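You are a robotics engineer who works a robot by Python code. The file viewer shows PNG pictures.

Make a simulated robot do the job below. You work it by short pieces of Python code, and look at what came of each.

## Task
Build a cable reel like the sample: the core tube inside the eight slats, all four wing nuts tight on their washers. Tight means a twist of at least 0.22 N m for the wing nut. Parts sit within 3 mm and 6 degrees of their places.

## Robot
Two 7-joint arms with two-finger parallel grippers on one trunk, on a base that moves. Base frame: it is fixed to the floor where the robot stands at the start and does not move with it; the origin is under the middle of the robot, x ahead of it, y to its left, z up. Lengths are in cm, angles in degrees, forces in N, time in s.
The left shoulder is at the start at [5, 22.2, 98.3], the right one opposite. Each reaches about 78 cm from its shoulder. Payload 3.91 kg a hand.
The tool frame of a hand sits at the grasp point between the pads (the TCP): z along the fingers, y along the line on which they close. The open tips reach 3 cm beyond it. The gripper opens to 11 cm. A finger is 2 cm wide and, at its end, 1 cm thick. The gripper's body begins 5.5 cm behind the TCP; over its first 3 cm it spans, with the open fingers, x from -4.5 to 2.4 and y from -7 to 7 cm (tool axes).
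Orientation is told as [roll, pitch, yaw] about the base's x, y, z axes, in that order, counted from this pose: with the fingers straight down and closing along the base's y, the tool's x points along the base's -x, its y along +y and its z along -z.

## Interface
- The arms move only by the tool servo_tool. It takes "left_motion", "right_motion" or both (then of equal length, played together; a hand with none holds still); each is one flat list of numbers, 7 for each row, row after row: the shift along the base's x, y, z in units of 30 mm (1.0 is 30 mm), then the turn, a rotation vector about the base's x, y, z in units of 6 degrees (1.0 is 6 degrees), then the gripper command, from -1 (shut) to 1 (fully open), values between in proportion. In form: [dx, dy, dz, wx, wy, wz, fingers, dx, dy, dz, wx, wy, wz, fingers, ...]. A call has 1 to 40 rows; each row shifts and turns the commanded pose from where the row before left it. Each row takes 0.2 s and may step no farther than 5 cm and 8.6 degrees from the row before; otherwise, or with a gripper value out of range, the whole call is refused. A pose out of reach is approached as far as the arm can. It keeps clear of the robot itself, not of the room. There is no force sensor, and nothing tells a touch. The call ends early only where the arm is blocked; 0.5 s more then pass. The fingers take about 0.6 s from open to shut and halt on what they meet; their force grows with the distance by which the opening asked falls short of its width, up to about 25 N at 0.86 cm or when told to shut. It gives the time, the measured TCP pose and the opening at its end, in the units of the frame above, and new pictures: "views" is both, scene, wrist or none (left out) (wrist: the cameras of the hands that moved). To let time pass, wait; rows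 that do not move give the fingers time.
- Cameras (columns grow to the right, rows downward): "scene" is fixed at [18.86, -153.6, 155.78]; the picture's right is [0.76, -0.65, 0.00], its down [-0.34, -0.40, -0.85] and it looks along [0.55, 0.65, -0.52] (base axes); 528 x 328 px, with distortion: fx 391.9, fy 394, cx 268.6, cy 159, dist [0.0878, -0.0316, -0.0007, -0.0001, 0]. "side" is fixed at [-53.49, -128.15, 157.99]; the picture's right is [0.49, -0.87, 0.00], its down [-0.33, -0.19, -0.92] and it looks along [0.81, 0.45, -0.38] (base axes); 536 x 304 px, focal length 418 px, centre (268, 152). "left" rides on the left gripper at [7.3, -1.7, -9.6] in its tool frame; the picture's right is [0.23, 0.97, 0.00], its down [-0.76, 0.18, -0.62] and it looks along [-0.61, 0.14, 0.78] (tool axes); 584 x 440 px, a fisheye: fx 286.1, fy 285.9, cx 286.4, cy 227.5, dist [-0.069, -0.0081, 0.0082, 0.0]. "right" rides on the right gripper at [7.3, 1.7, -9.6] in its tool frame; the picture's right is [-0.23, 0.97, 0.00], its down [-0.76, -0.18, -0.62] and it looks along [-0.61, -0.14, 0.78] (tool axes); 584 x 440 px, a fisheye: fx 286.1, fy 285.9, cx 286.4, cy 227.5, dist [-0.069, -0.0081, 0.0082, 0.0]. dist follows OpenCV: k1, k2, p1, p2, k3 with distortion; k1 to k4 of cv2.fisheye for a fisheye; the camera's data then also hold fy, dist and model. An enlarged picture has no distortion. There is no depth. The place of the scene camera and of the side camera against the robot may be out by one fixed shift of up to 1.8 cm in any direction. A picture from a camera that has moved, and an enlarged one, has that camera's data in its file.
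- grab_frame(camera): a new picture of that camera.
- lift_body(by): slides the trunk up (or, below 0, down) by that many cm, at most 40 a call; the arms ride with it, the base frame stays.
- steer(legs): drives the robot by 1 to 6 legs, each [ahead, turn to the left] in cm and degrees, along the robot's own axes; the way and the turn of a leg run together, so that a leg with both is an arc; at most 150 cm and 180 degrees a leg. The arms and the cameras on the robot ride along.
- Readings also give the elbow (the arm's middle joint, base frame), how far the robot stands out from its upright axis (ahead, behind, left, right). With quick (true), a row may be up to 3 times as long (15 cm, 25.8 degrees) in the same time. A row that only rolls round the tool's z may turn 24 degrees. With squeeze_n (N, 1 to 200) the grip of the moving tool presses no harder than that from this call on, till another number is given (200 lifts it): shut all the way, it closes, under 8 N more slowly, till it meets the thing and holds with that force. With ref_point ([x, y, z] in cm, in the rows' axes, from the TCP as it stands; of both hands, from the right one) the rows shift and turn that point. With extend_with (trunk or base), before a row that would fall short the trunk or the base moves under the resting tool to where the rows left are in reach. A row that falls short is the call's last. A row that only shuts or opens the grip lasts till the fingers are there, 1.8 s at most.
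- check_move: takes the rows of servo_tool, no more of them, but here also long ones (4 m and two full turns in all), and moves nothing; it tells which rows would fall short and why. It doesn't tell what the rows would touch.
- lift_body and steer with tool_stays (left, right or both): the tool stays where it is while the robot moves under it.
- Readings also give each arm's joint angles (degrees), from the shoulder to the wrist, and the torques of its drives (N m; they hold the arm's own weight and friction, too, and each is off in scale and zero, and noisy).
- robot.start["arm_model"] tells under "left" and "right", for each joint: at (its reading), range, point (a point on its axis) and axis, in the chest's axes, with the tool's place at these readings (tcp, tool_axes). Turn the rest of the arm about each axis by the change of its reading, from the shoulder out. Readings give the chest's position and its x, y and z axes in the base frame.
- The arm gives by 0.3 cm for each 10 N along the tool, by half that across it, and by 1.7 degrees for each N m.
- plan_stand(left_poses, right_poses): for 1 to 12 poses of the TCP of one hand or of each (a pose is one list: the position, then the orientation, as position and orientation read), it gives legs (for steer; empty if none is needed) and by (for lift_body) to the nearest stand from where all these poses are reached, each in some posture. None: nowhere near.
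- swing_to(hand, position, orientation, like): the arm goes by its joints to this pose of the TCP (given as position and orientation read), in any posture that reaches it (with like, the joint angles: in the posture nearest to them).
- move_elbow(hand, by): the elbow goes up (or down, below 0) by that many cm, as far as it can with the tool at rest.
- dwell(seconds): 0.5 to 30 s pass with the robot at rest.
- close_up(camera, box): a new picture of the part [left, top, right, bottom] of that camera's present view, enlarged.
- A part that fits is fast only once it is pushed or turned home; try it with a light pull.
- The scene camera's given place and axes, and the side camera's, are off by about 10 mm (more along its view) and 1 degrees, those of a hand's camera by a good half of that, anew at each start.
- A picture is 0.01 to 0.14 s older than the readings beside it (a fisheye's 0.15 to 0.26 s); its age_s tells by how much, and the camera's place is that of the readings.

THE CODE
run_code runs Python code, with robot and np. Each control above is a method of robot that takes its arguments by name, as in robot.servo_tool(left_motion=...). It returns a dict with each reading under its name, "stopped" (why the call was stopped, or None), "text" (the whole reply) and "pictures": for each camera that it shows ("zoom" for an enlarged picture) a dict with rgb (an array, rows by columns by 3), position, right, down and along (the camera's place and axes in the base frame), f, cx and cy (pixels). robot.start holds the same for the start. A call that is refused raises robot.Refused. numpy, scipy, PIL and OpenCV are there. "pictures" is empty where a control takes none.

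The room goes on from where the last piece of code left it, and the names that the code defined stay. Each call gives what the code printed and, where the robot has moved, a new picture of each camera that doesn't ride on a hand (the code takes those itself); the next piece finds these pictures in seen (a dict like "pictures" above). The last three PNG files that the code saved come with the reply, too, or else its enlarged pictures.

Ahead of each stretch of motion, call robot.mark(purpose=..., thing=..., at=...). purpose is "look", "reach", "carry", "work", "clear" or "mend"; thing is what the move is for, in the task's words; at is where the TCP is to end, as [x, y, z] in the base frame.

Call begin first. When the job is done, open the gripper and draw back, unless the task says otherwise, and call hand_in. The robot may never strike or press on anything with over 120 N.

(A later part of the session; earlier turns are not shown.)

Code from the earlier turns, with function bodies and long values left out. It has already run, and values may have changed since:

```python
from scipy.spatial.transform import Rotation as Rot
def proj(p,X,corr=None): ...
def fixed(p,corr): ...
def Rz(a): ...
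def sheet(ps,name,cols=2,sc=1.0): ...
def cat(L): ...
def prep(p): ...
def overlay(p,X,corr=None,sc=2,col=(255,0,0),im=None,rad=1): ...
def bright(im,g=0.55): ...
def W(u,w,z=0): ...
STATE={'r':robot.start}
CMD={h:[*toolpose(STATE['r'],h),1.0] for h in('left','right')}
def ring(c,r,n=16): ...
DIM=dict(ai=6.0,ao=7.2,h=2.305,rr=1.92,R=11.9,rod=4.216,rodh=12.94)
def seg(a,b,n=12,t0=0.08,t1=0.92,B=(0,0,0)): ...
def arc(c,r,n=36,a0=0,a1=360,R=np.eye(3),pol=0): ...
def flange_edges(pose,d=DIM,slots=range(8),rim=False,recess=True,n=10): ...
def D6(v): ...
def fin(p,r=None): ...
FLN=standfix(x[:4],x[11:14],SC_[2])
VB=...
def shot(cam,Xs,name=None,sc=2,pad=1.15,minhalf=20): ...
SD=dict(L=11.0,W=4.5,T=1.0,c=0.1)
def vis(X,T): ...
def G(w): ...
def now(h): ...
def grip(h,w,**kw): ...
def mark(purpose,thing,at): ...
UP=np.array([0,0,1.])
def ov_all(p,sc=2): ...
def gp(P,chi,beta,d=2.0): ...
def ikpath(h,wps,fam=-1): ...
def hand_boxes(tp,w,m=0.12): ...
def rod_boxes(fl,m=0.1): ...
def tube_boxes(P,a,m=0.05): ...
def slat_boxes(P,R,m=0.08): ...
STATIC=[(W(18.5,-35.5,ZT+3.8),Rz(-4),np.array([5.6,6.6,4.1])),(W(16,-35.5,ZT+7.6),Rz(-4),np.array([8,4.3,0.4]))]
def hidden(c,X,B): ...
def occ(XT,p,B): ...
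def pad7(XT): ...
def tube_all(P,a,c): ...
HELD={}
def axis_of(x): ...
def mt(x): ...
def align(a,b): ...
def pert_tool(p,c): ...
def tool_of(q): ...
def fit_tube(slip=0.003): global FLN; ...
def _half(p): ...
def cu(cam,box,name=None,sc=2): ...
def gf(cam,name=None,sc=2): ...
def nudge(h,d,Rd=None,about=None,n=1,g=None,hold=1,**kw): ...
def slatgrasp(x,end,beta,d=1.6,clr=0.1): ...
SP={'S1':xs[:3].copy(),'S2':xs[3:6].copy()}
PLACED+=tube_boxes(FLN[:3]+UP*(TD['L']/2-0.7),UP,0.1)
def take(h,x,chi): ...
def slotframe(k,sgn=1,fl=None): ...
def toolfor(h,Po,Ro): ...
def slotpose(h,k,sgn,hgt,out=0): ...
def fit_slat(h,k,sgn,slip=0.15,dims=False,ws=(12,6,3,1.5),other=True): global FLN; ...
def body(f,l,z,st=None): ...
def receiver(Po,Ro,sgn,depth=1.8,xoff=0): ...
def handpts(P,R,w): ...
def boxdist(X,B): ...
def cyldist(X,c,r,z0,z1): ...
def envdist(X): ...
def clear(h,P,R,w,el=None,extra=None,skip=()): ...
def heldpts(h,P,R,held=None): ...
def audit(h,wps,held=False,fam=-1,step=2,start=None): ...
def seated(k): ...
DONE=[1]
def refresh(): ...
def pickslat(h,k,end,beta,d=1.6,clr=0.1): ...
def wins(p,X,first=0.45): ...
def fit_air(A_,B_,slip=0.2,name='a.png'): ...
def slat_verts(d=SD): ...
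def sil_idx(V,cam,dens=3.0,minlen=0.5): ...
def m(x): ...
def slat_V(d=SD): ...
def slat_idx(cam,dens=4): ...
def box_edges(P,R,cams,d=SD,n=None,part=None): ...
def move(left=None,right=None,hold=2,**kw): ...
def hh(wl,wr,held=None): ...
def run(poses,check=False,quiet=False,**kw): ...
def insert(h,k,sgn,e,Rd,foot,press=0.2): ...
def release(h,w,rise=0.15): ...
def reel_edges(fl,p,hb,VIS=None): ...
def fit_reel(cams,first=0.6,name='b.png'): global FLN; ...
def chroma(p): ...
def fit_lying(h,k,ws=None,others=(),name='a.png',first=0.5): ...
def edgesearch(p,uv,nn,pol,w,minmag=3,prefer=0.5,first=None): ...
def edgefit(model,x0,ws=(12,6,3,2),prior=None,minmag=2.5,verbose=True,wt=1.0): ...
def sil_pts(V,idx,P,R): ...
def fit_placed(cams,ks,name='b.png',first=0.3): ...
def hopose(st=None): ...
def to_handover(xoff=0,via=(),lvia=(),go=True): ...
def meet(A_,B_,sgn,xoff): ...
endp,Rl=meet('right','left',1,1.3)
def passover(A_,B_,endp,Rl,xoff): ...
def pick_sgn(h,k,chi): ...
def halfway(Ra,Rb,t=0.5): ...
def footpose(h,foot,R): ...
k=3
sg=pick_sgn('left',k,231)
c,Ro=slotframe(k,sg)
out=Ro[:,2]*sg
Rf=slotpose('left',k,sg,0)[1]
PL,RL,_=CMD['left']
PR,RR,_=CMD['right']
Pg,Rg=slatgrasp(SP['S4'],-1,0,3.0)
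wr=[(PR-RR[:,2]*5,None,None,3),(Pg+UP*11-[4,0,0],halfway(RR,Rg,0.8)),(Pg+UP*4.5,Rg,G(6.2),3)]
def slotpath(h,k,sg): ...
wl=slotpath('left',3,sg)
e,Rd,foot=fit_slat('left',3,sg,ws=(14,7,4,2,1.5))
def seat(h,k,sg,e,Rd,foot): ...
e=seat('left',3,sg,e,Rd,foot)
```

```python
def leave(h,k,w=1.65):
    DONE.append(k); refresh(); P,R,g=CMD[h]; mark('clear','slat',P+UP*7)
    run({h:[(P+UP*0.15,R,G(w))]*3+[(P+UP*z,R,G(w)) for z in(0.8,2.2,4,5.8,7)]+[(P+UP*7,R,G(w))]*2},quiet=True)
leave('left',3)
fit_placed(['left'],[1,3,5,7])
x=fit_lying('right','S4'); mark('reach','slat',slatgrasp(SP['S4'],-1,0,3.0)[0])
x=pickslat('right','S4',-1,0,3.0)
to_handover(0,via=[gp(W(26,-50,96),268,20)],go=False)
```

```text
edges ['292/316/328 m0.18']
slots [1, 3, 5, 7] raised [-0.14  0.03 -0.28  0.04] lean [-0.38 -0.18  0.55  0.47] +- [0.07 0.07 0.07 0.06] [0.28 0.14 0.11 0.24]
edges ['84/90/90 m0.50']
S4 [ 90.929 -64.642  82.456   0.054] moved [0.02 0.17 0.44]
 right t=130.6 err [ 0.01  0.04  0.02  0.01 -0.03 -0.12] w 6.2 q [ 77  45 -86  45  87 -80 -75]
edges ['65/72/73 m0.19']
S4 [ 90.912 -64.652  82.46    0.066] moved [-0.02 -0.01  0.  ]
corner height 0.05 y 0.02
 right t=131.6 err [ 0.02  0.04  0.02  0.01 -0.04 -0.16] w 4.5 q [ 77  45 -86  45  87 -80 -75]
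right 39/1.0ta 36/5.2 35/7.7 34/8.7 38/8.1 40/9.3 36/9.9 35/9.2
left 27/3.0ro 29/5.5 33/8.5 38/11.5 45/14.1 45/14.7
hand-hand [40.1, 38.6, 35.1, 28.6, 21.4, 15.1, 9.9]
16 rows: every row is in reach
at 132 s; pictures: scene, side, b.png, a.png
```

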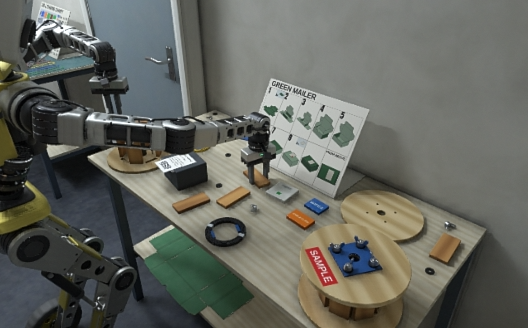

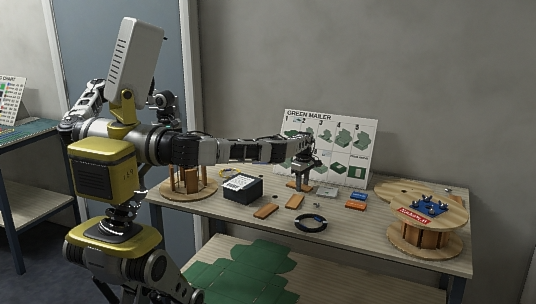

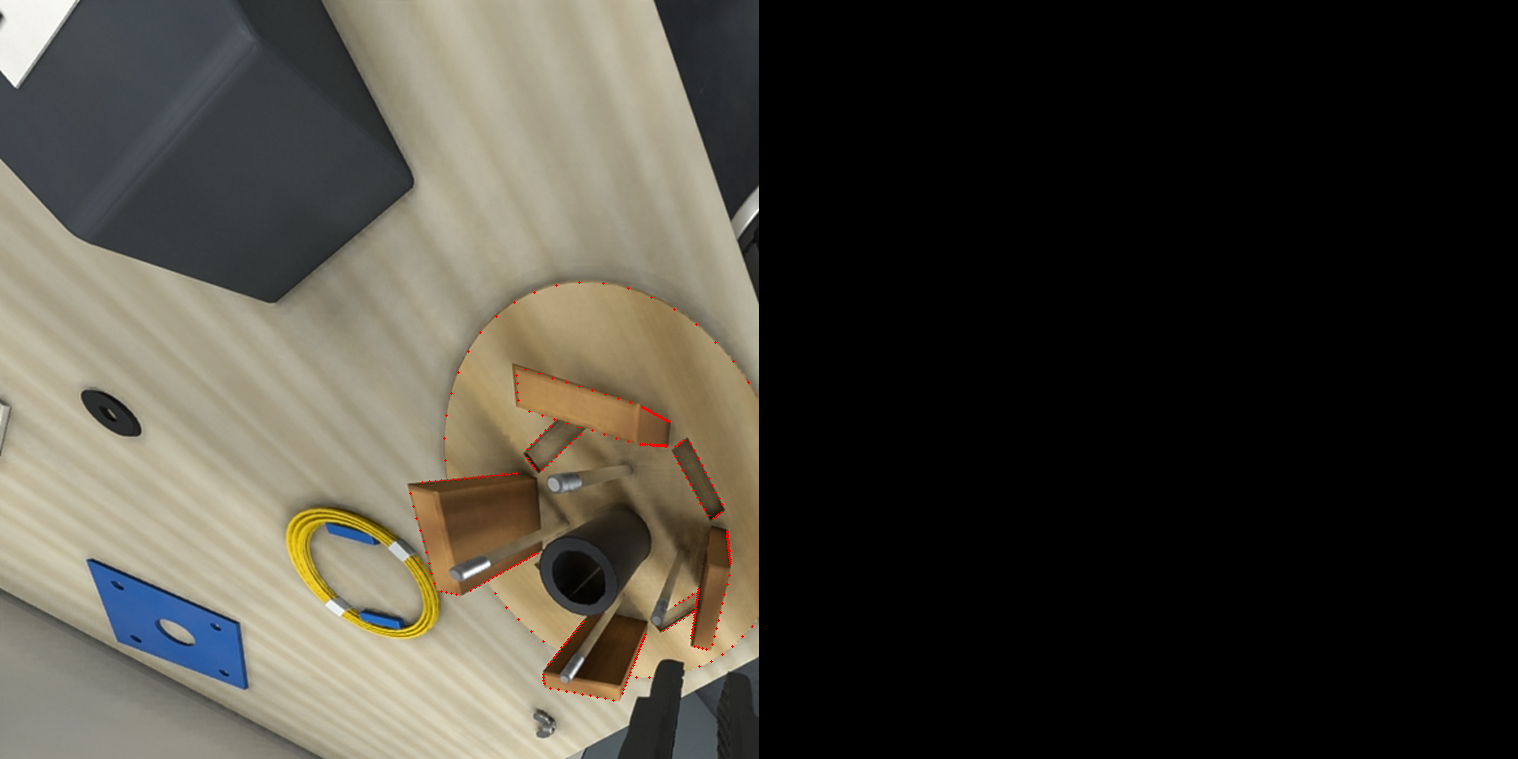

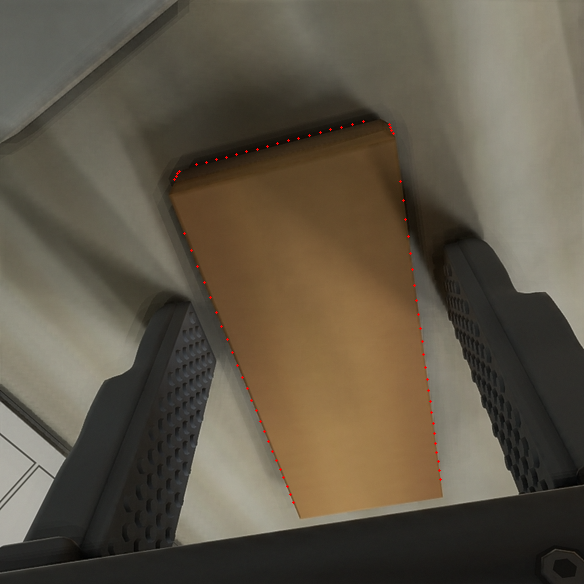

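```python
def handover_and_carry(k,chi,via,nextw):
    to_handover(0,via=via)
    endp,Rl=meet('right','left',1,0)
    assert abs(endp[1])<0.35 and abs(endp[0])<0.5 and 0.7<endp[2]<1.6
    passover('right','left',endp,Rl,0)
    sg=pick_sgn('left',k,chi); wl=slotpath('left',k,sg); PR,RR,_=CMD['right']; wr=[(PR-RR[:,2]*5,None,None,3)]+nextw(RR)
    audit('left',wl,True); audit('right',wr); hh(wl,wr)
    mark('carry','slat',slotpose('left',k,sg,-0.7)[0]); move(left=wl,right=wr,check='go')
    STATE['fitid']+=1; return (sg,)+fit_slat('left',k,sg,ws=(14,7,4,2,1.5))
Pg,Rg=slatgrasp(SP['S6'],1,0,3.0)
sg,e,Rd,foot=handover_and_carry(2,186,[gp(W(26,-50,96),268,20)],lambda RR:[(Pg+UP*12+[0,3,0],halfway(RR,Rg,0.75)),(Pg+UP*4.5,Rg,G(6.2),3)])
```

```text
right 39/1.0ta 36/5.2 35/7.7 34/8.7 38/8.1 40/9.3 36/9.9 35/9.2
left 27/3.0ro 29/5.5 33/8.5 38/11.5 45/14.1 45/14.7
hand-hand [40.1, 38.6, 35.1, 28.6, 21.4, 15.1, 9.9]
 left t=134.9 err [-0.07 -0.14  0.13 -0.15 -0.28 -0.16] w 3.43 q [ 98  29 -71  98 112 -73  72]
 right t=134.9 err [-0.1  -0.01 -0.02  0.02  0.27 -0.15] w 4.5 q [ 80  60 -71 109 123 -65 -46]
edges ['46/50/55 m0.08', '66/67/67 m0.07']
slip [-0.3   0.01 -0.01  0.01 -0.04 -0.1 ] camB [ 0.09  0.15 -0.11 -0.04 -0.03  0.  ]
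 left t=136.4 err [ 0.05  0.05 -0.09  0.07  0.49 -0.02] w 3.43 q [ 94  24 -75  97 107 -68  74]
edges ['46/49/53 m0.10', '65/65/65 m0.10']
slip [-0.2   0.   -0.01 -0.02  0.14  0.03] camB [ 0.02  0.29 -0.43  0.03 -0.12 -0.11]
end in B [-0.06   0.015  1.328] [[0.007, 1.0, 0.005], [0.003, 0.005, -1.0], [-1.0, 0.007, -0.003]]
width 1.09
left 46/9.3 46/9.7 42/5.9 34/4.1 23/3.8sl 24/2.3sl 32/0.2sl 32/-0.6sl 32/-0.6sl
right 36/10.0 37/13.7 36/13.1 35/10.5 37/9.5 36/9.1 33/10.2 35/6.7 37/4.6 37/4.6
hand-hand [5.3, 8.1, 16.8, 28.5, 33.7, 34.7, 35.1, 36.2, 36.8]
 left t=142.4 err [ 0.07 -0.11 -0.31 -0.05  0.19  0.26] w 1.09 q [ 94  28 -92 111  94 -88  82]
 right t=142.4 err [ 0.1  -0.01 -0.29  0.07  0.26 -0.21] w 6.17 q [ 76  78 -84  93  87 -82  15]
edges ['94/104/109 m0.21', '39/41/109 m0.12']
foot (up,along,across) [ 0.583 -0.087  0.074] rot [ 0.27  0.04 -0.28] slip [-0.01  0.01  0.02 -0.11 -0.27  0.4 ] flange [ 67.19 -25.18  81.11   6.42] dims
at 142 s; pictures: scene, side, b.png, a.png
```

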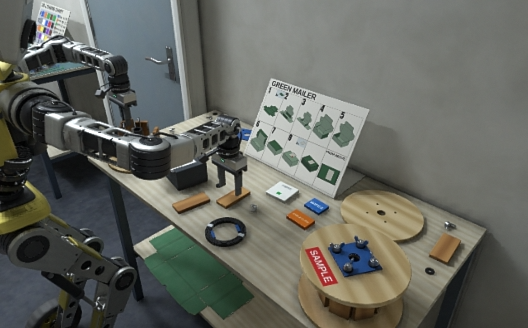

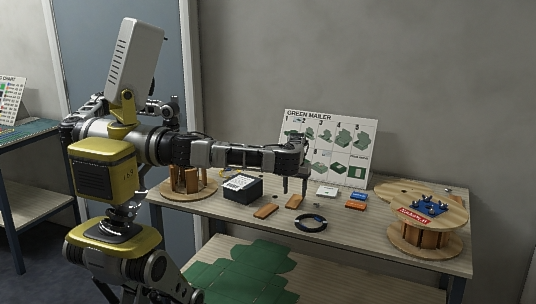

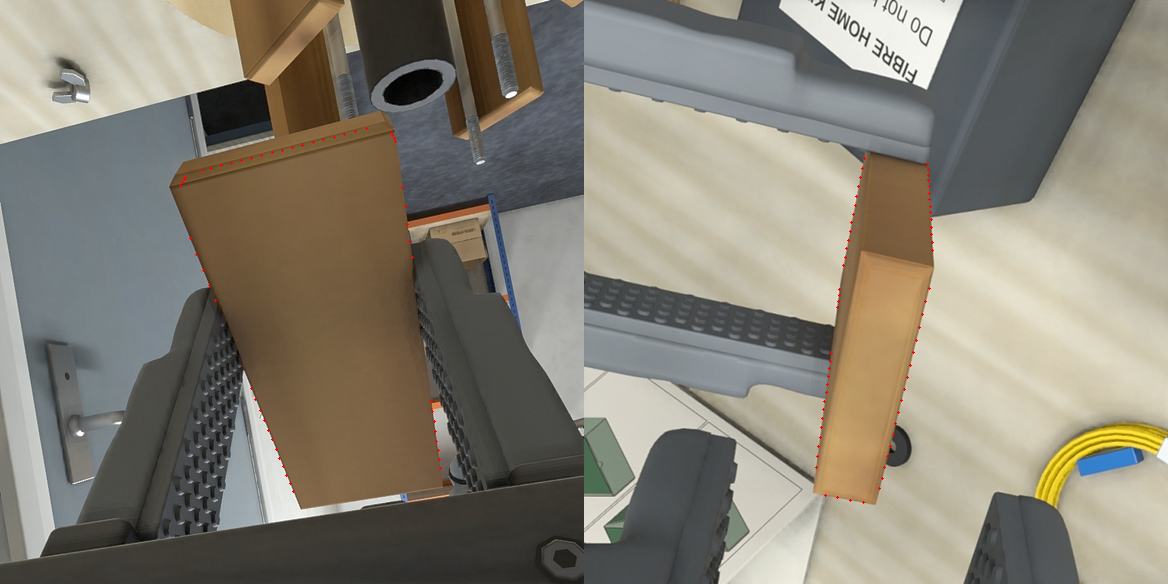

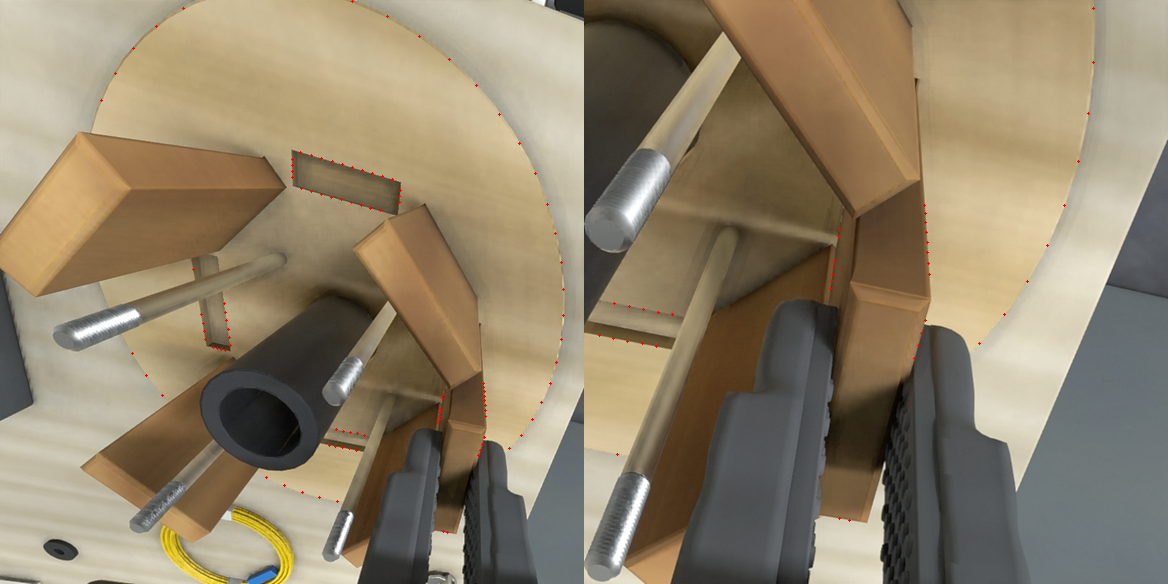

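```python
e=seat('left',2,sg,e,Rd,foot)
pz=shot('side',np.r_[ring(FLN[:3],12),ring(FLN[:3]+UP*12,8)],'b.png')
```

```text
left t=144.3 err [ 0.04  0.07 -0.1  -0.51 -0.13  0.34] w 1.1 q [ 93  28 -93 111  92 -87  82]
edges ['93/103/108 m0.19', '43/43/108 m0.09']
foot (up,along,across) [-0.674 -0.025  0.036] rot [-0.   -0.85 -0.32] slip [-0.   -0.03 -0.01  0.31 -0.09  0.08] flange [ 67.21 -25.15  81.11   6.42] dims 
torques [8.18, -0.29, 6.72, 1.21, 0.41, -0.45, 0.08] [9.26, -0.11, 8.08, 0.95, 0.14, 0.06, -0.01]
at 144 s; pictures: scene, side, a.png, b.png
```

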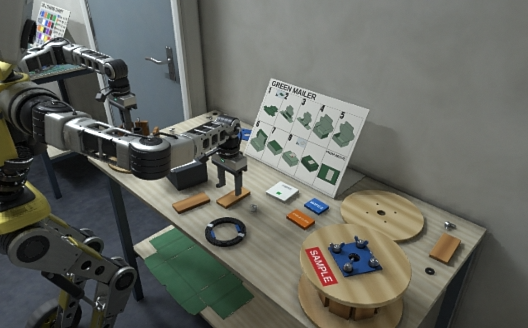

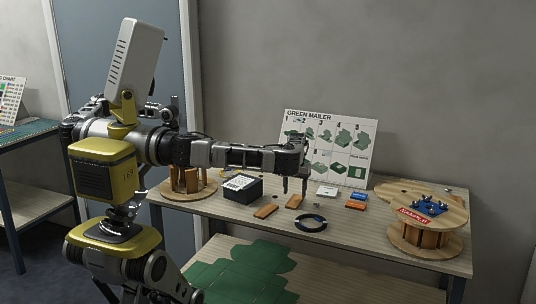

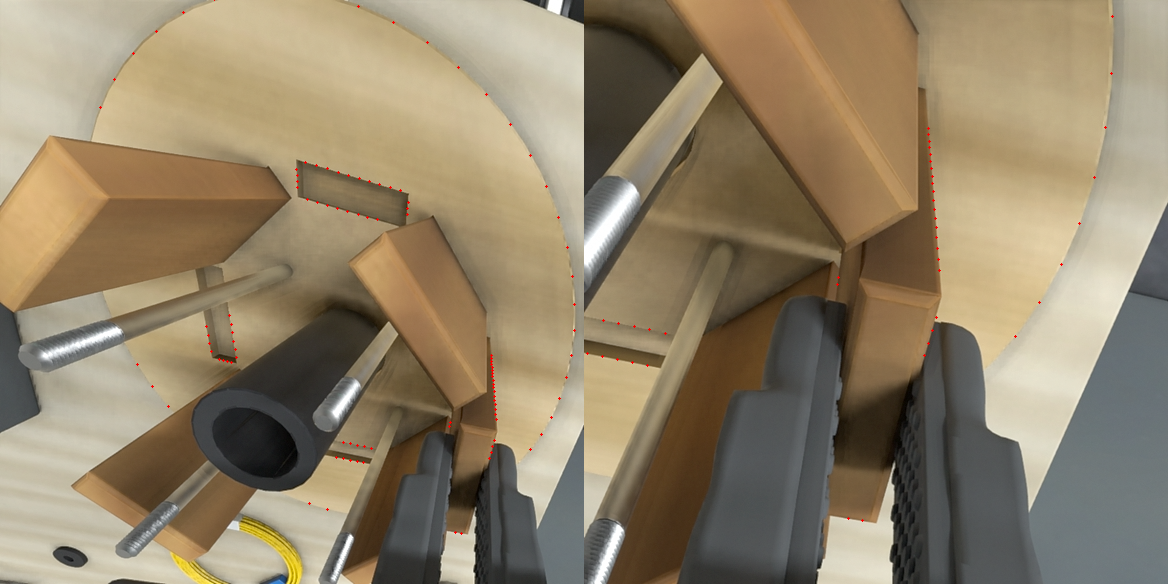

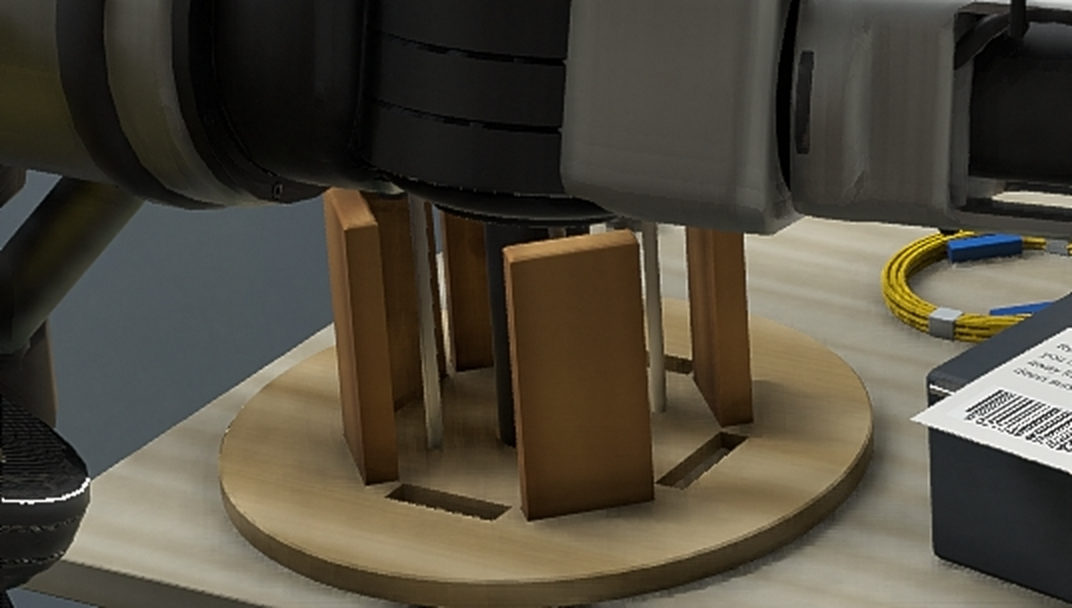

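```python
RD_=dict(rod=4.216,rs=0.275,rt=0.3,h=12.94,rf=0.2,z0=10.7)
def rodpos(fl,k,d=RD_): return np.array(fl[:3])+Rz(fl[3]+45+90*k)@[d['rod'],0,0]
def rod_edges(fl,cam,d=RD_,zmin=0.4,ks=range(4),top=True):
    L=[]
    for k in ks:
        b=rodpos(fl,k,d); v=(cam-b)[:2]; D=np.linalg.norm(v); e1=np.r_[v/D,0]; e2=np.cross(UP,e1)
        for r,za,zb,n in((d['rs'],0.4,d['z0']-0.2,14),(d['rt'],d['z0']+0.2,d['h']-0.2,8)):
            a=np.arccos(min(0.99,r/D))
            for s in(-1,1):
                o=r*(np.cos(a)*e1+s*np.sin(a)*e2); X,T=seg(b+o+UP*za,b+o+UP*zb,n,0,1); L.append((X,np.c_[T,(X[:,2]>fl[2]+zmin)*float(D>1.2)]))
        X,T=arc(b+UP*d['h'],d['rf'],10); L.append((X,np.c_[T,np.full(10,float(top))]))
    return cat(L)
def m(x):
    d=dict(RD_,rod=x[0],rs=x[1],rt=x[2],h=x[3],rf=x[4]); return [(dict(p,cx=p['cx'],cy=p['cy']),*rod_edges(fl,p['position'],d),None) for p,fl in VB[3:]]
for p,fl in VB: prep(p)
x,sd,_=edgefit(m,[4.216,0.275,0.3,12.94,0.21],(4,2.5,1.5)); print(x,sd)
RD_.update(rod=x[0],rs=x[1],rt=x[2],h=x[3],rf=x[4]); DIM.update(rod=x[0],rodh=x[3])
sheet([overlay(p,vis(X,T),None,1) for p,X,T,c in m(x)[1:3]],'b.png')
leave('left',2)
x=fit_lying('right','S6')
```

```text
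edges ['78/84/208 m0.15', '135/156/208 m0.17', '137/140/208 m0.28', '78/87/208 m0.19']
[ 4.201  0.272  0.293 13.029  0.201] [0.001 0.001 0.002 0.005 0.005]
edges ['71/73/90 m0.16']
S6 [ 78.235 -68.682 187.373   0.111] moved [ 0.1   0.26 -0.2 ]
at 146 s; pictures: scene, side, b.png, a.png
```

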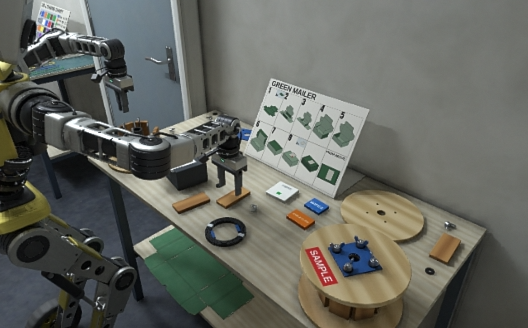

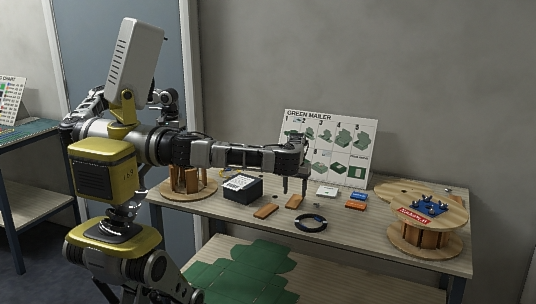

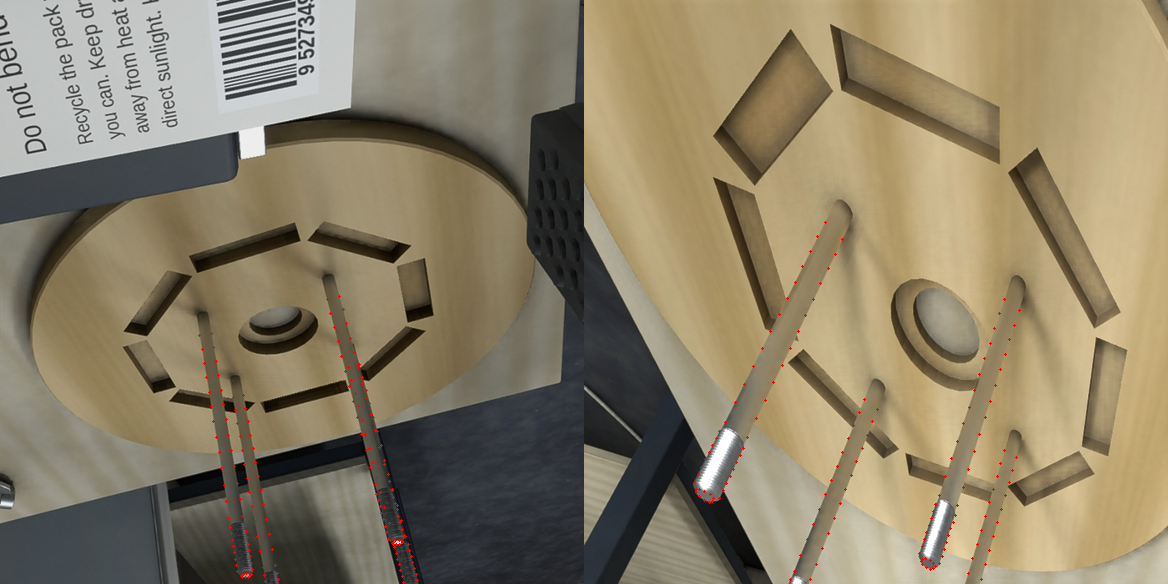

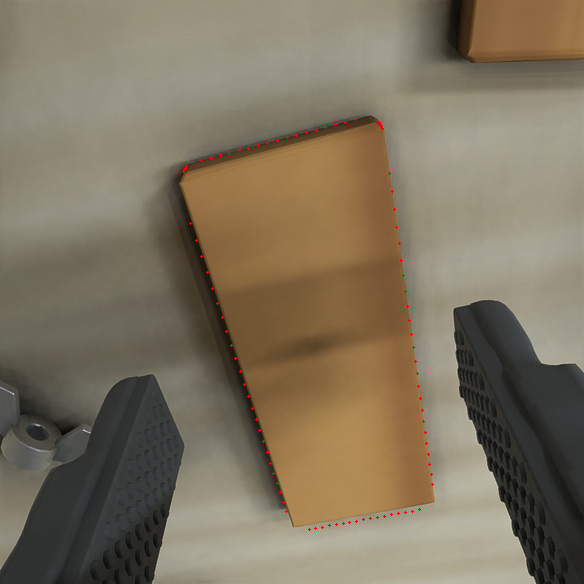

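```python
_flange_edges=flange_edges
def fit_slat(h,k,sgn,slip=0.15,ws=(12,6,3,1.5),other=True):
    global FLN
    STATE['fitid']+=1
    o='right' if h=='left' else 'left'
    P,R=now(h); pc,Rl=HELD[h]; Pc=P+R@pc; Rs=R@Rl; c,Ro=slotframe(k,sgn)
    cs=np.array([Pc+Rs@[a*5.6,b*2.6,n*0.9] for a in(-1,1) for b in(-1,1) for n in(-1,1)])
    vs=[shot(h,np.r_[ring(FLN[:3],9),cs]),shot(h,np.r_[cs,ring(c,2.8)])]
    hb=hand_boxes((P,R),STATE['r'][h+'_width'])+hand_boxes(now(o),STATE['r'][o+'_width'])+STATIC+PLACED
    if other:
        b=fin(gf(o)); pts=np.r_[ring(FLN[:3],7.4),cs[:4]]; uv=proj(b,pts); inside=(np.hypot(uv[:,0]-292,uv[:,1]-220)<260)&(uv[:,1]>5)&~hidden(b['position'],pts,hand_boxes(now(o),0)[:1])
        if inside.mean()>0.7: vs.append(shot(o,pts[inside]))
    x0=np.r_[np.zeros(6),FLN[:2],FLN[3],np.zeros(12)]; VIS={}; op=[q for q in range(8) if q not in DONE]
    def part(x):
        P,R=tool_of(fixed(vs[0],D6(x[9:15]))); return P+R@(pc+x[:3]),R@Rot.from_rotvec(np.radians(x[3:6])).as_matrix()@Rl
    def m(x):
        Pc_,Rs_=part(x); fl=np.r_[x[6:8],FLN[2],x[8]]; FE=pad7(flange_edges(fl,rim=False,recess=False,slots=op)); out=[]
        for i,p in enumerate(vs):
            RM=pad7(arc(fl[:3],DIM['R'],60,R=Rz(fl[3]))); RE=rod_edges(fl,p['position']); X,T=cat([FE,RM,RE,box_edges(Pc_,Rs_,p['position'])]); n0=len(FE[0]); n1=n0+60; n=n1+len(RE[0])
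            if i not in VIS:
                sb=slat_boxes(Pc,Rs,0.12); far=((X[n0:n1]-fl[:3])[:,:2]*(X[n0:n1]-p['position'])[:,:2]).sum(1)>0
                VIS[i]=T[:,6]*np.r_[~hidden(p['position'],X[:n1],hb+sb+rod_boxes(FLN))&np.r_[np.ones(n0,bool),far],~hidden(p['position'],X[n1:n],hb+sb),~hidden(p['position'],X[n:],hb+rod_boxes(FLN))&(X[n:,2]>FLN[2]+0.05)]
            T[:,6]=VIS[i]; out.append((p,X,T,D6(x[9:15] if p['cam']==h else x[15:21])))
        return out
    pr=lambda x:np.r_[x[:3]/slip,x[3:6]/(slip*8),(x[6:9]-x0[6:9])/[.2,.2,.7],x[9:12]/.07,x[12:15]/.12,x[15:18]/.1,x[18:21]/.15]
    x,sd,_=edgefit(m,x0,ws,prior=pr)
    FLN=np.r_[x[6:8],FLN[2],x[8]]; Pc,Rs=part(x); c,Ro=slotframe(k,sgn); foot=Pc-Rs[:,0]*SD['L']/2; e=foot-c; Rd=Ro@Rs.T; refresh()
    HELD[h]=(pc+x[:3],Rot.from_rotvec(np.radians(x[3:6])).as_matrix()@Rl)
    print('foot (up,along,across)',(Ro.T@e).round(3),'rot',np.degrees(Ro.T@Rot.from_matrix(Rd).as_rotvec()).round(2),'slip',x[:6].round(2),'flange',FLN.round(2))
    sheet([overlay(dict(p,rgb=bright(p['rgb'],.8)),vis(X,T),c_,1) for p,X,T,c_ in m(x)],'a.png',cols=3 if len(vs)>2 else 2,sc=0.8 if len(vs)>2 else 1)
    return e,Rd,foot
def handover_and_carry(k,chi,via,nextw):
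    to_handover(0,via=via)
    endp,Rl=meet('right','left',1,0)
    assert abs(endp[1])<0.35 and abs(endp[0])<0.5 and 0.7<endp[2]<1.6
    passover('right','left',endp,Rl,0)
    sg=pick_sgn('left',k,chi); wl=slotpath('left',k,sg)[:-2]+[slotpose('left',k,sg,2.5,1.6)+(None,3)]; PR,RR,_=CMD['right']; wr=[(PR-RR[:,2]*5,None,None,3)]+nextw(RR)
    audit('left',wl,True); audit('right',wr); hh(wl,wr)
    mark('carry','slat',slotpose('left',k,sg,-0.7)[0]); move(left=wl,right=wr,check='go')
    return (sg,)+fit_slat('left',k,sg,ws=(14,7,4,2,1.5))
mark('reach','slat',slatgrasp(SP['S6'],1,0,3.0)[0]); x=pickslat('right','S6',1,0,3.0)
Pg,Rg=slatgrasp(SP['S5'],1,0,3.5)
sg,e,Rd,foot=handover_and_carry(0,96,[gp(W(18,-52,96),230,20)],lambda RR:[(Pg+UP*13+[4,0,0],halfway(RR,Rg,0.75)),(Pg+UP*4.5,Rg,G(6.2),3)])
```

```text
right t=147.7 err [ 0.09 -0.03  0.14 -0.32 -0.11 -0.11] w 6.17 q [ 71  77 -86  92  85 -76  16]
edges ['66/73/73 m0.23']
S6 [ 78.261 -68.778 187.347   0.082] moved [ 0.03 -0.1  -0.03]
corner height 0.16 y -0.03
 right t=148.7 err [ 0.09 -0.04  0.14 -0.27 -0.15 -0.11] w 4.46 q [ 71  77 -86  92  85 -76  16]
right 40/0.9ta 37/4.6 35/8.0 34/8.4 34/9.6 31/9.2 30/8.2 31/9.4 34/9.7 35/9.1
left 26/3.4ro 32/6.7 39/10.6 45/14.0 44/14.7
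hand-hand [38.1, 37.3, 33.5, 29.8, 27.8, 23.9, 19.1, 14.5, 9.8]
 left t=152.8 err [ 0.06 -0.12 -0.18 -0.04  0.42 -0.01] w 3.36 q [ 96  28 -70  97 112 -74  72]
 right t=152.8 err [ 0.12  0.09  0.18  0.2  -0.05  0.12] w 4.46 q [ 79  59 -70 108 123 -65 -47]
edges ['47/51/55 m0.07', '67/68/68 m0.09']
slip [-0.26  0.    0.05 -0.19  0.07  0.09] camB [-0.03  0.24 -0.09 -0.04 -0.05  0.02]
 left t=154.3 err [ 0.    0.27  0.01  0.25 -0.09 -0.22] w 3.36 q [ 93  24 -73  98 105 -69  74]
edges ['46/47/53 m0.06', '66/67/67 m0.13']
slip [-0.21 -0.    0.   -0.22 -0.04 -0.02] camB [ 0.03  0.32 -0.44 -0.04 -0.17 -0.08]
end in B [-0.12  -0.174  1.499] [[-0.0, 1.0, -0.007], [0.002, -0.007, -1.0], [-1.0, -0.0, -0.002]]
width 1.07
left 46/9.4 46/10.0 45/8.6 40/5.8 31/3.6ro 24/2.5ro 20/3.1sl 21/2.0sl 32/1.3sl 33/0.9sl 33/0.9sl
right 36/10.1 36/13.7 31/13.5 27/11.2 24/9.4 23/8.8 22/8.3 20/6.9 18/5.4 17/4.6
hand-hand [5.5, 8.0, 12.7, 17.8, 22.3, 25.2, 28.5, 28.8, 27.1, 26.4]
 left t=160.8 err [-0.11  0.23  0.24 -0.25 -0.09  0.04] w 1.07 q [ 91  12 -86  83  90 -94 -20]
 right t=160.8 err [-0.13  0.02  0.43 -0.33  0.06 -0.01] w 6.18 q [ 65  92 -78 126  83 -80  48]
edges ['243/294/314 m0.24', '157/170/314 m0.23']
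foot (up,along,across) [ 2.752  0.165 -1.83 ] rot [-6.58  0.04 -0.4 ] slip [-0.09  0.18 -0.02 -0.11 -0.12 -6.35] flange [ 67.08 -25.22  81.11   6.24]
at 161 s; pictures: scene, side, b.png, a.png
```

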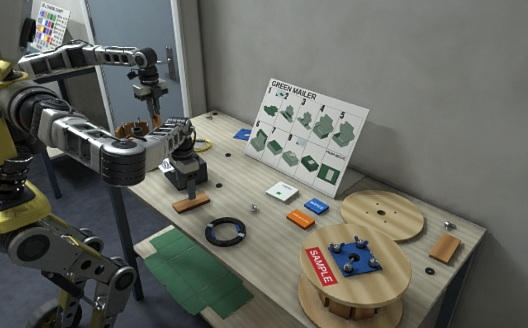

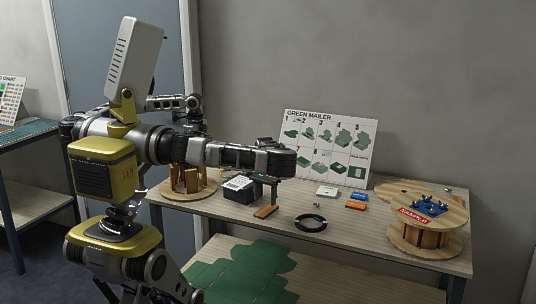

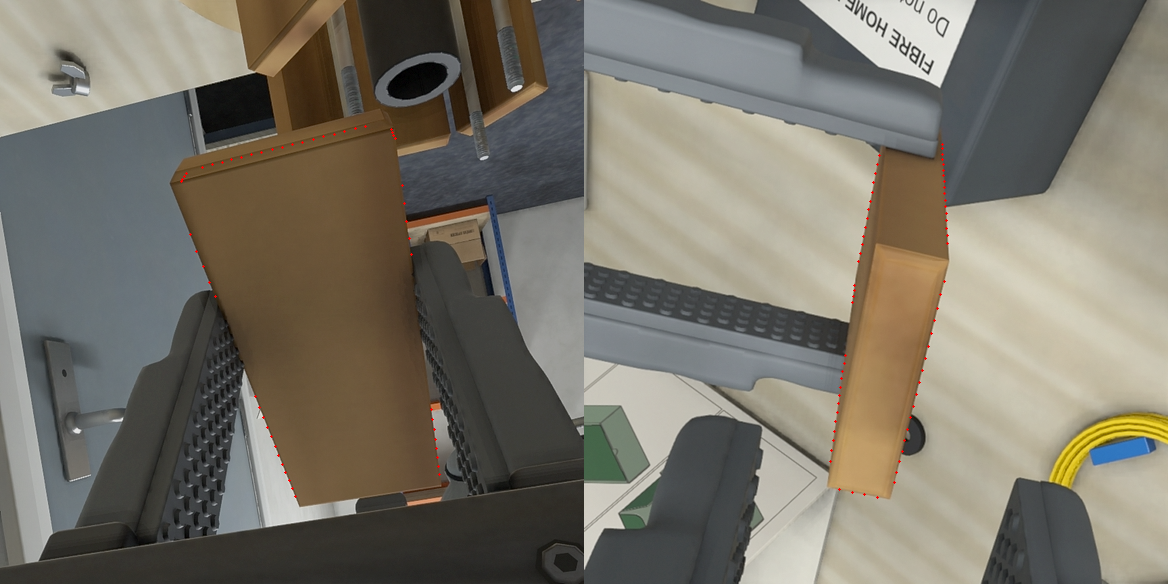

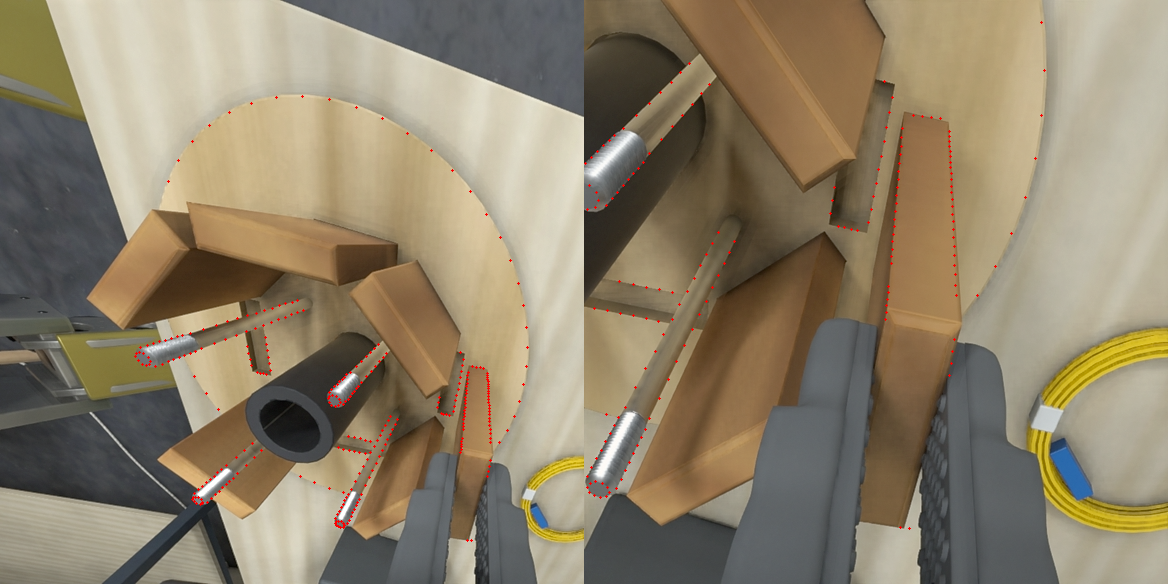

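```python
pc,Rl=HELD['left']; Rl=Rot.from_rotvec(np.radians([-0.11,-0.12,-6.35])).as_matrix().T@Rl; HELD['left']=(pc-np.array([-0.09,0.18,-0.02]),Rl); print(HELD['left'])
FIRST={'on':False}
def sil_pts(V,idx,P,R):
    a,b,t=idx; d=V[b]-V[a]; X=V[a]+d*t; d=d/np.linalg.norm(d,axis=1)[:,None]
    mode=np.where((X[:,0]<-5.2)&(np.abs(d[:,0])<0.5)&FIRST['on'],2.0,1.0)
    return P+X@R.T,np.c_[d@R.T,(X@R.T)*(mode[:,None]==2),mode]
import inspect
def fit_slat(h,k,sgn,slip=0.15,ws=(12,6,3,1.5),other=True):
    global FLN
    STATE['fitid']+=1; FIRST['on']=True
    o='right' if h=='left' else 'left'
    P,R=now(h); pc,Rl=HELD[h]; Pc=P+R@pc; Rs=R@Rl; c,Ro=slotframe(k,sgn)
    cs=np.array([Pc+Rs@[a*5.6,b*2.6,n*0.9] for a in(-1,1) for b in(-1,1) for n in(-1,1)])
    vs=[shot(h,np.r_[ring(FLN[:3],9),cs]),shot(h,np.r_[cs,ring(c,2.8)])]
    hb=hand_boxes((P,R),STATE['r'][h+'_width'])+hand_boxes(now(o),STATE['r'][o+'_width'])+STATIC+PLACED
    if other:
        b=fin(gf(o)); pts=np.r_[ring(FLN[:3],7.4),cs[:4]]; uv=proj(b,pts); inside=(np.hypot(uv[:,0]-292,uv[:,1]-220)<260)&(uv[:,1]>5)&~hidden(b['position'],pts,hand_boxes(now(o),0)[:1])
        if inside.mean()>0.7: vs.append(shot(o,pts[inside]))
    x0=np.r_[np.zeros(6),FLN[:2],FLN[3],np.zeros(12)]; VIS={}; op=[q for q in range(8) if q not in DONE]
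    def part(x):
        P,R=tool_of(fixed(vs[0],D6(x[9:15]))); return P+R@(pc+x[:3]),R@Rot.from_rotvec(np.radians(x[3:6])).as_matrix()@Rl
    def m(x):
        Pc_,Rs_=part(x); fl=np.r_[x[6:8],FLN[2],x[8]]; FE=pad7(flange_edges(fl,rim=False,recess=False,slots=op)); out=[]
        for i,p in enumerate(vs):
            RM=pad7(arc(fl[:3],DIM['R'],60,R=Rz(fl[3]))); RE=rod_edges(fl,p['position']); X,T=cat([FE,RM,RE,box_edges(Pc_,Rs_,p['position'])]); n0=len(FE[0]); n1=n0+60; n=n1+len(RE[0])
            if i not in VIS:
                sb=slat_boxes(Pc,Rs,0.12); far=((X[n0:n1]-fl[:3])[:,:2]*(X[n0:n1]-p['position'])[:,:2]).sum(1)>0
                VIS[i]=T[:,6]*np.r_[~hidden(p['position'],X[:n1],hb+sb+rod_boxes(FLN))&np.r_[np.ones(n0,bool),far],~hidden(p['position'],X[n1:n],hb+sb),~hidden(p['position'],X[n:],hb+rod_boxes(FLN))&(X[n:,2]>FLN[2]+0.05)]
            T[:,6]=VIS[i]; out.append((p,X,T,D6(x[9:15] if p['cam']==h else x[15:21])))
        return out
    sp=np.array([slip,min(slip,0.03),slip,min(slip*8,0.3),slip*6,min(slip*8,0.2)])
    pr=lambda x:np.r_[x[:6]/sp,(x[6:9]-x0[6:9])/[.2,.2,.7],x[9:12]/.07,x[12:15]/.12,x[15:18]/.1,x[18:21]/.15]
    x,sd,_=edgefit(m,x0,ws,prior=pr); FIRST['on']=False
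    FLN=np.r_[x[6:8],FLN[2],x[8]]; Pc,Rs=part(x); c,Ro=slotframe(k,sgn); foot=Pc-Rs[:,0]*SD['L']/2; e=foot-c; Rd=Ro@Rs.T; refresh()
    HELD[h]=(pc+x[:3],Rot.from_rotvec(np.radians(x[3:6])).as_matrix()@Rl)
    print('foot (up,along,across)',(Ro.T@e).round(3),'rot',np.degrees(Ro.T@Rot.from_matrix(Rd).as_rotvec()).round(2),'slip',x[:6].round(2),'flange',FLN.round(2))
    sheet([overlay(dict(p,rgb=bright(p['rgb'],.8)),vis(X,T),c_,1) for p,X,T,c_ in m(x)],'a.png',cols=3 if len(vs)>2 else 2,sc=0.8 if len(vs)>2 else 1)
    return e,Rd,foot
e,Rd,foot=fit_slat('left',0,sg,ws=(10,5,3,1.5))
fit_placed(['left'],[1,2,3,5,7],first=0.4)
```

```text
(array([-0.118, -0.   ,  7.02 ]), array([[-0.,  1., -0.],
       [-0., -0., -1.],
       [-1., -0.,  0.]]))
edges ['253/297/314 m0.19', '171/176/314 m0.21']
foot (up,along,across) [ 2.816  0.171 -1.58 ] rot [ 0.03 -0.25 -0.82] slip [-0.04 -0.04 -0.08  0.2  -0.54  0.25] flange [ 67.07 -25.23  81.11   6.25]
edges ['260/278/284 m0.23']
slots [1, 2, 3, 5, 7] raised [-0.02 -0.05 -0.09 -0.05  0.02] lean [0.29 0.19 0.06 0.24 2.57] +- [0.06 0.05 0.04 0.06 0.05] [0.19 0.1  0.09 0.41 0.18]
at 161 s; pictures: a.png, b.png
```

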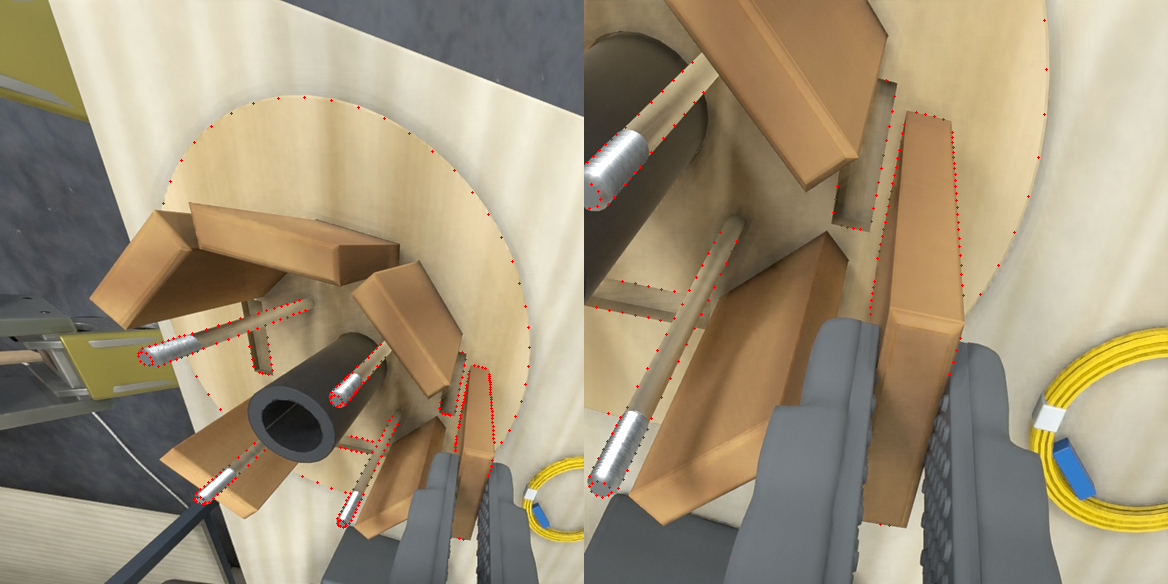

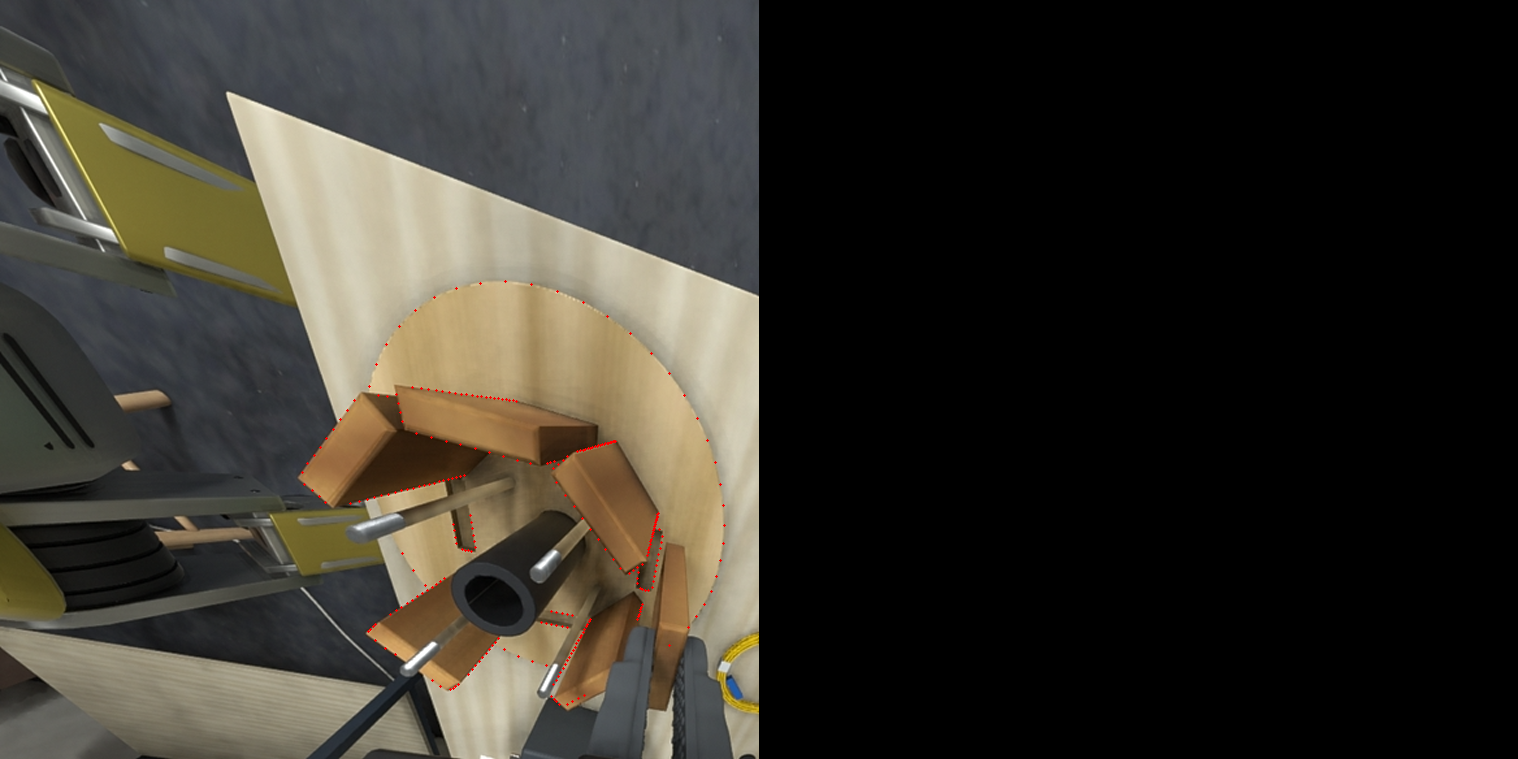

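```python
def come_in(h,k,sg,e,Rd,foot):
    nudge(h,-e+UP*0.5,Rd,foot,n=3,hold=2)
    e,Rd,foot=fit_slat(h,k,sg,slip=0.02,ws=(8,4,2,1.5))
    return seat(h,k,sg,e,Rd,foot)
e=come_in('left',0,sg,e,Rd,foot)
```

```text
left t=161.9 err [-0.17  0.3   0.12 -0.41  0.04  0.11] w 1.07 q [ 89  12 -88  87  89 -92 -16]
edges ['197/234/256 m0.25', '104/113/256 m0.23']
foot (up,along,across) [0.428 0.03  0.049] rot [-0.01 -0.09 -0.09] slip [-0.    0.01  0.   -0.05  0.02 -0.06] flange [ 67.04 -25.21  81.11   6.36]
 left t=163.8 err [-0.29  0.26  0.5  -0.3  -0.09  0.09] w 1.06 q [ 88  12 -89  87  88 -91 -16]
edges ['173/222/244 m0.27', '92/94/244 m0.31']
foot (up,along,across) [-0.589  0.04   0.006] rot [-0.05  0.33  0.1 ] slip [-0.01  0.01  0.01 -0.08  0.04 -0.05] flange [ 67.02 -25.27  81.11   6.34]
torques [7.57, -0.89, 4.93, 1.57, 0.01, 0.26, 0.02] [9.88, -0.06, 8.18, 1.62, 0.11, 0.02, -0.02]
at 164 s; pictures: scene, side, a.png
```

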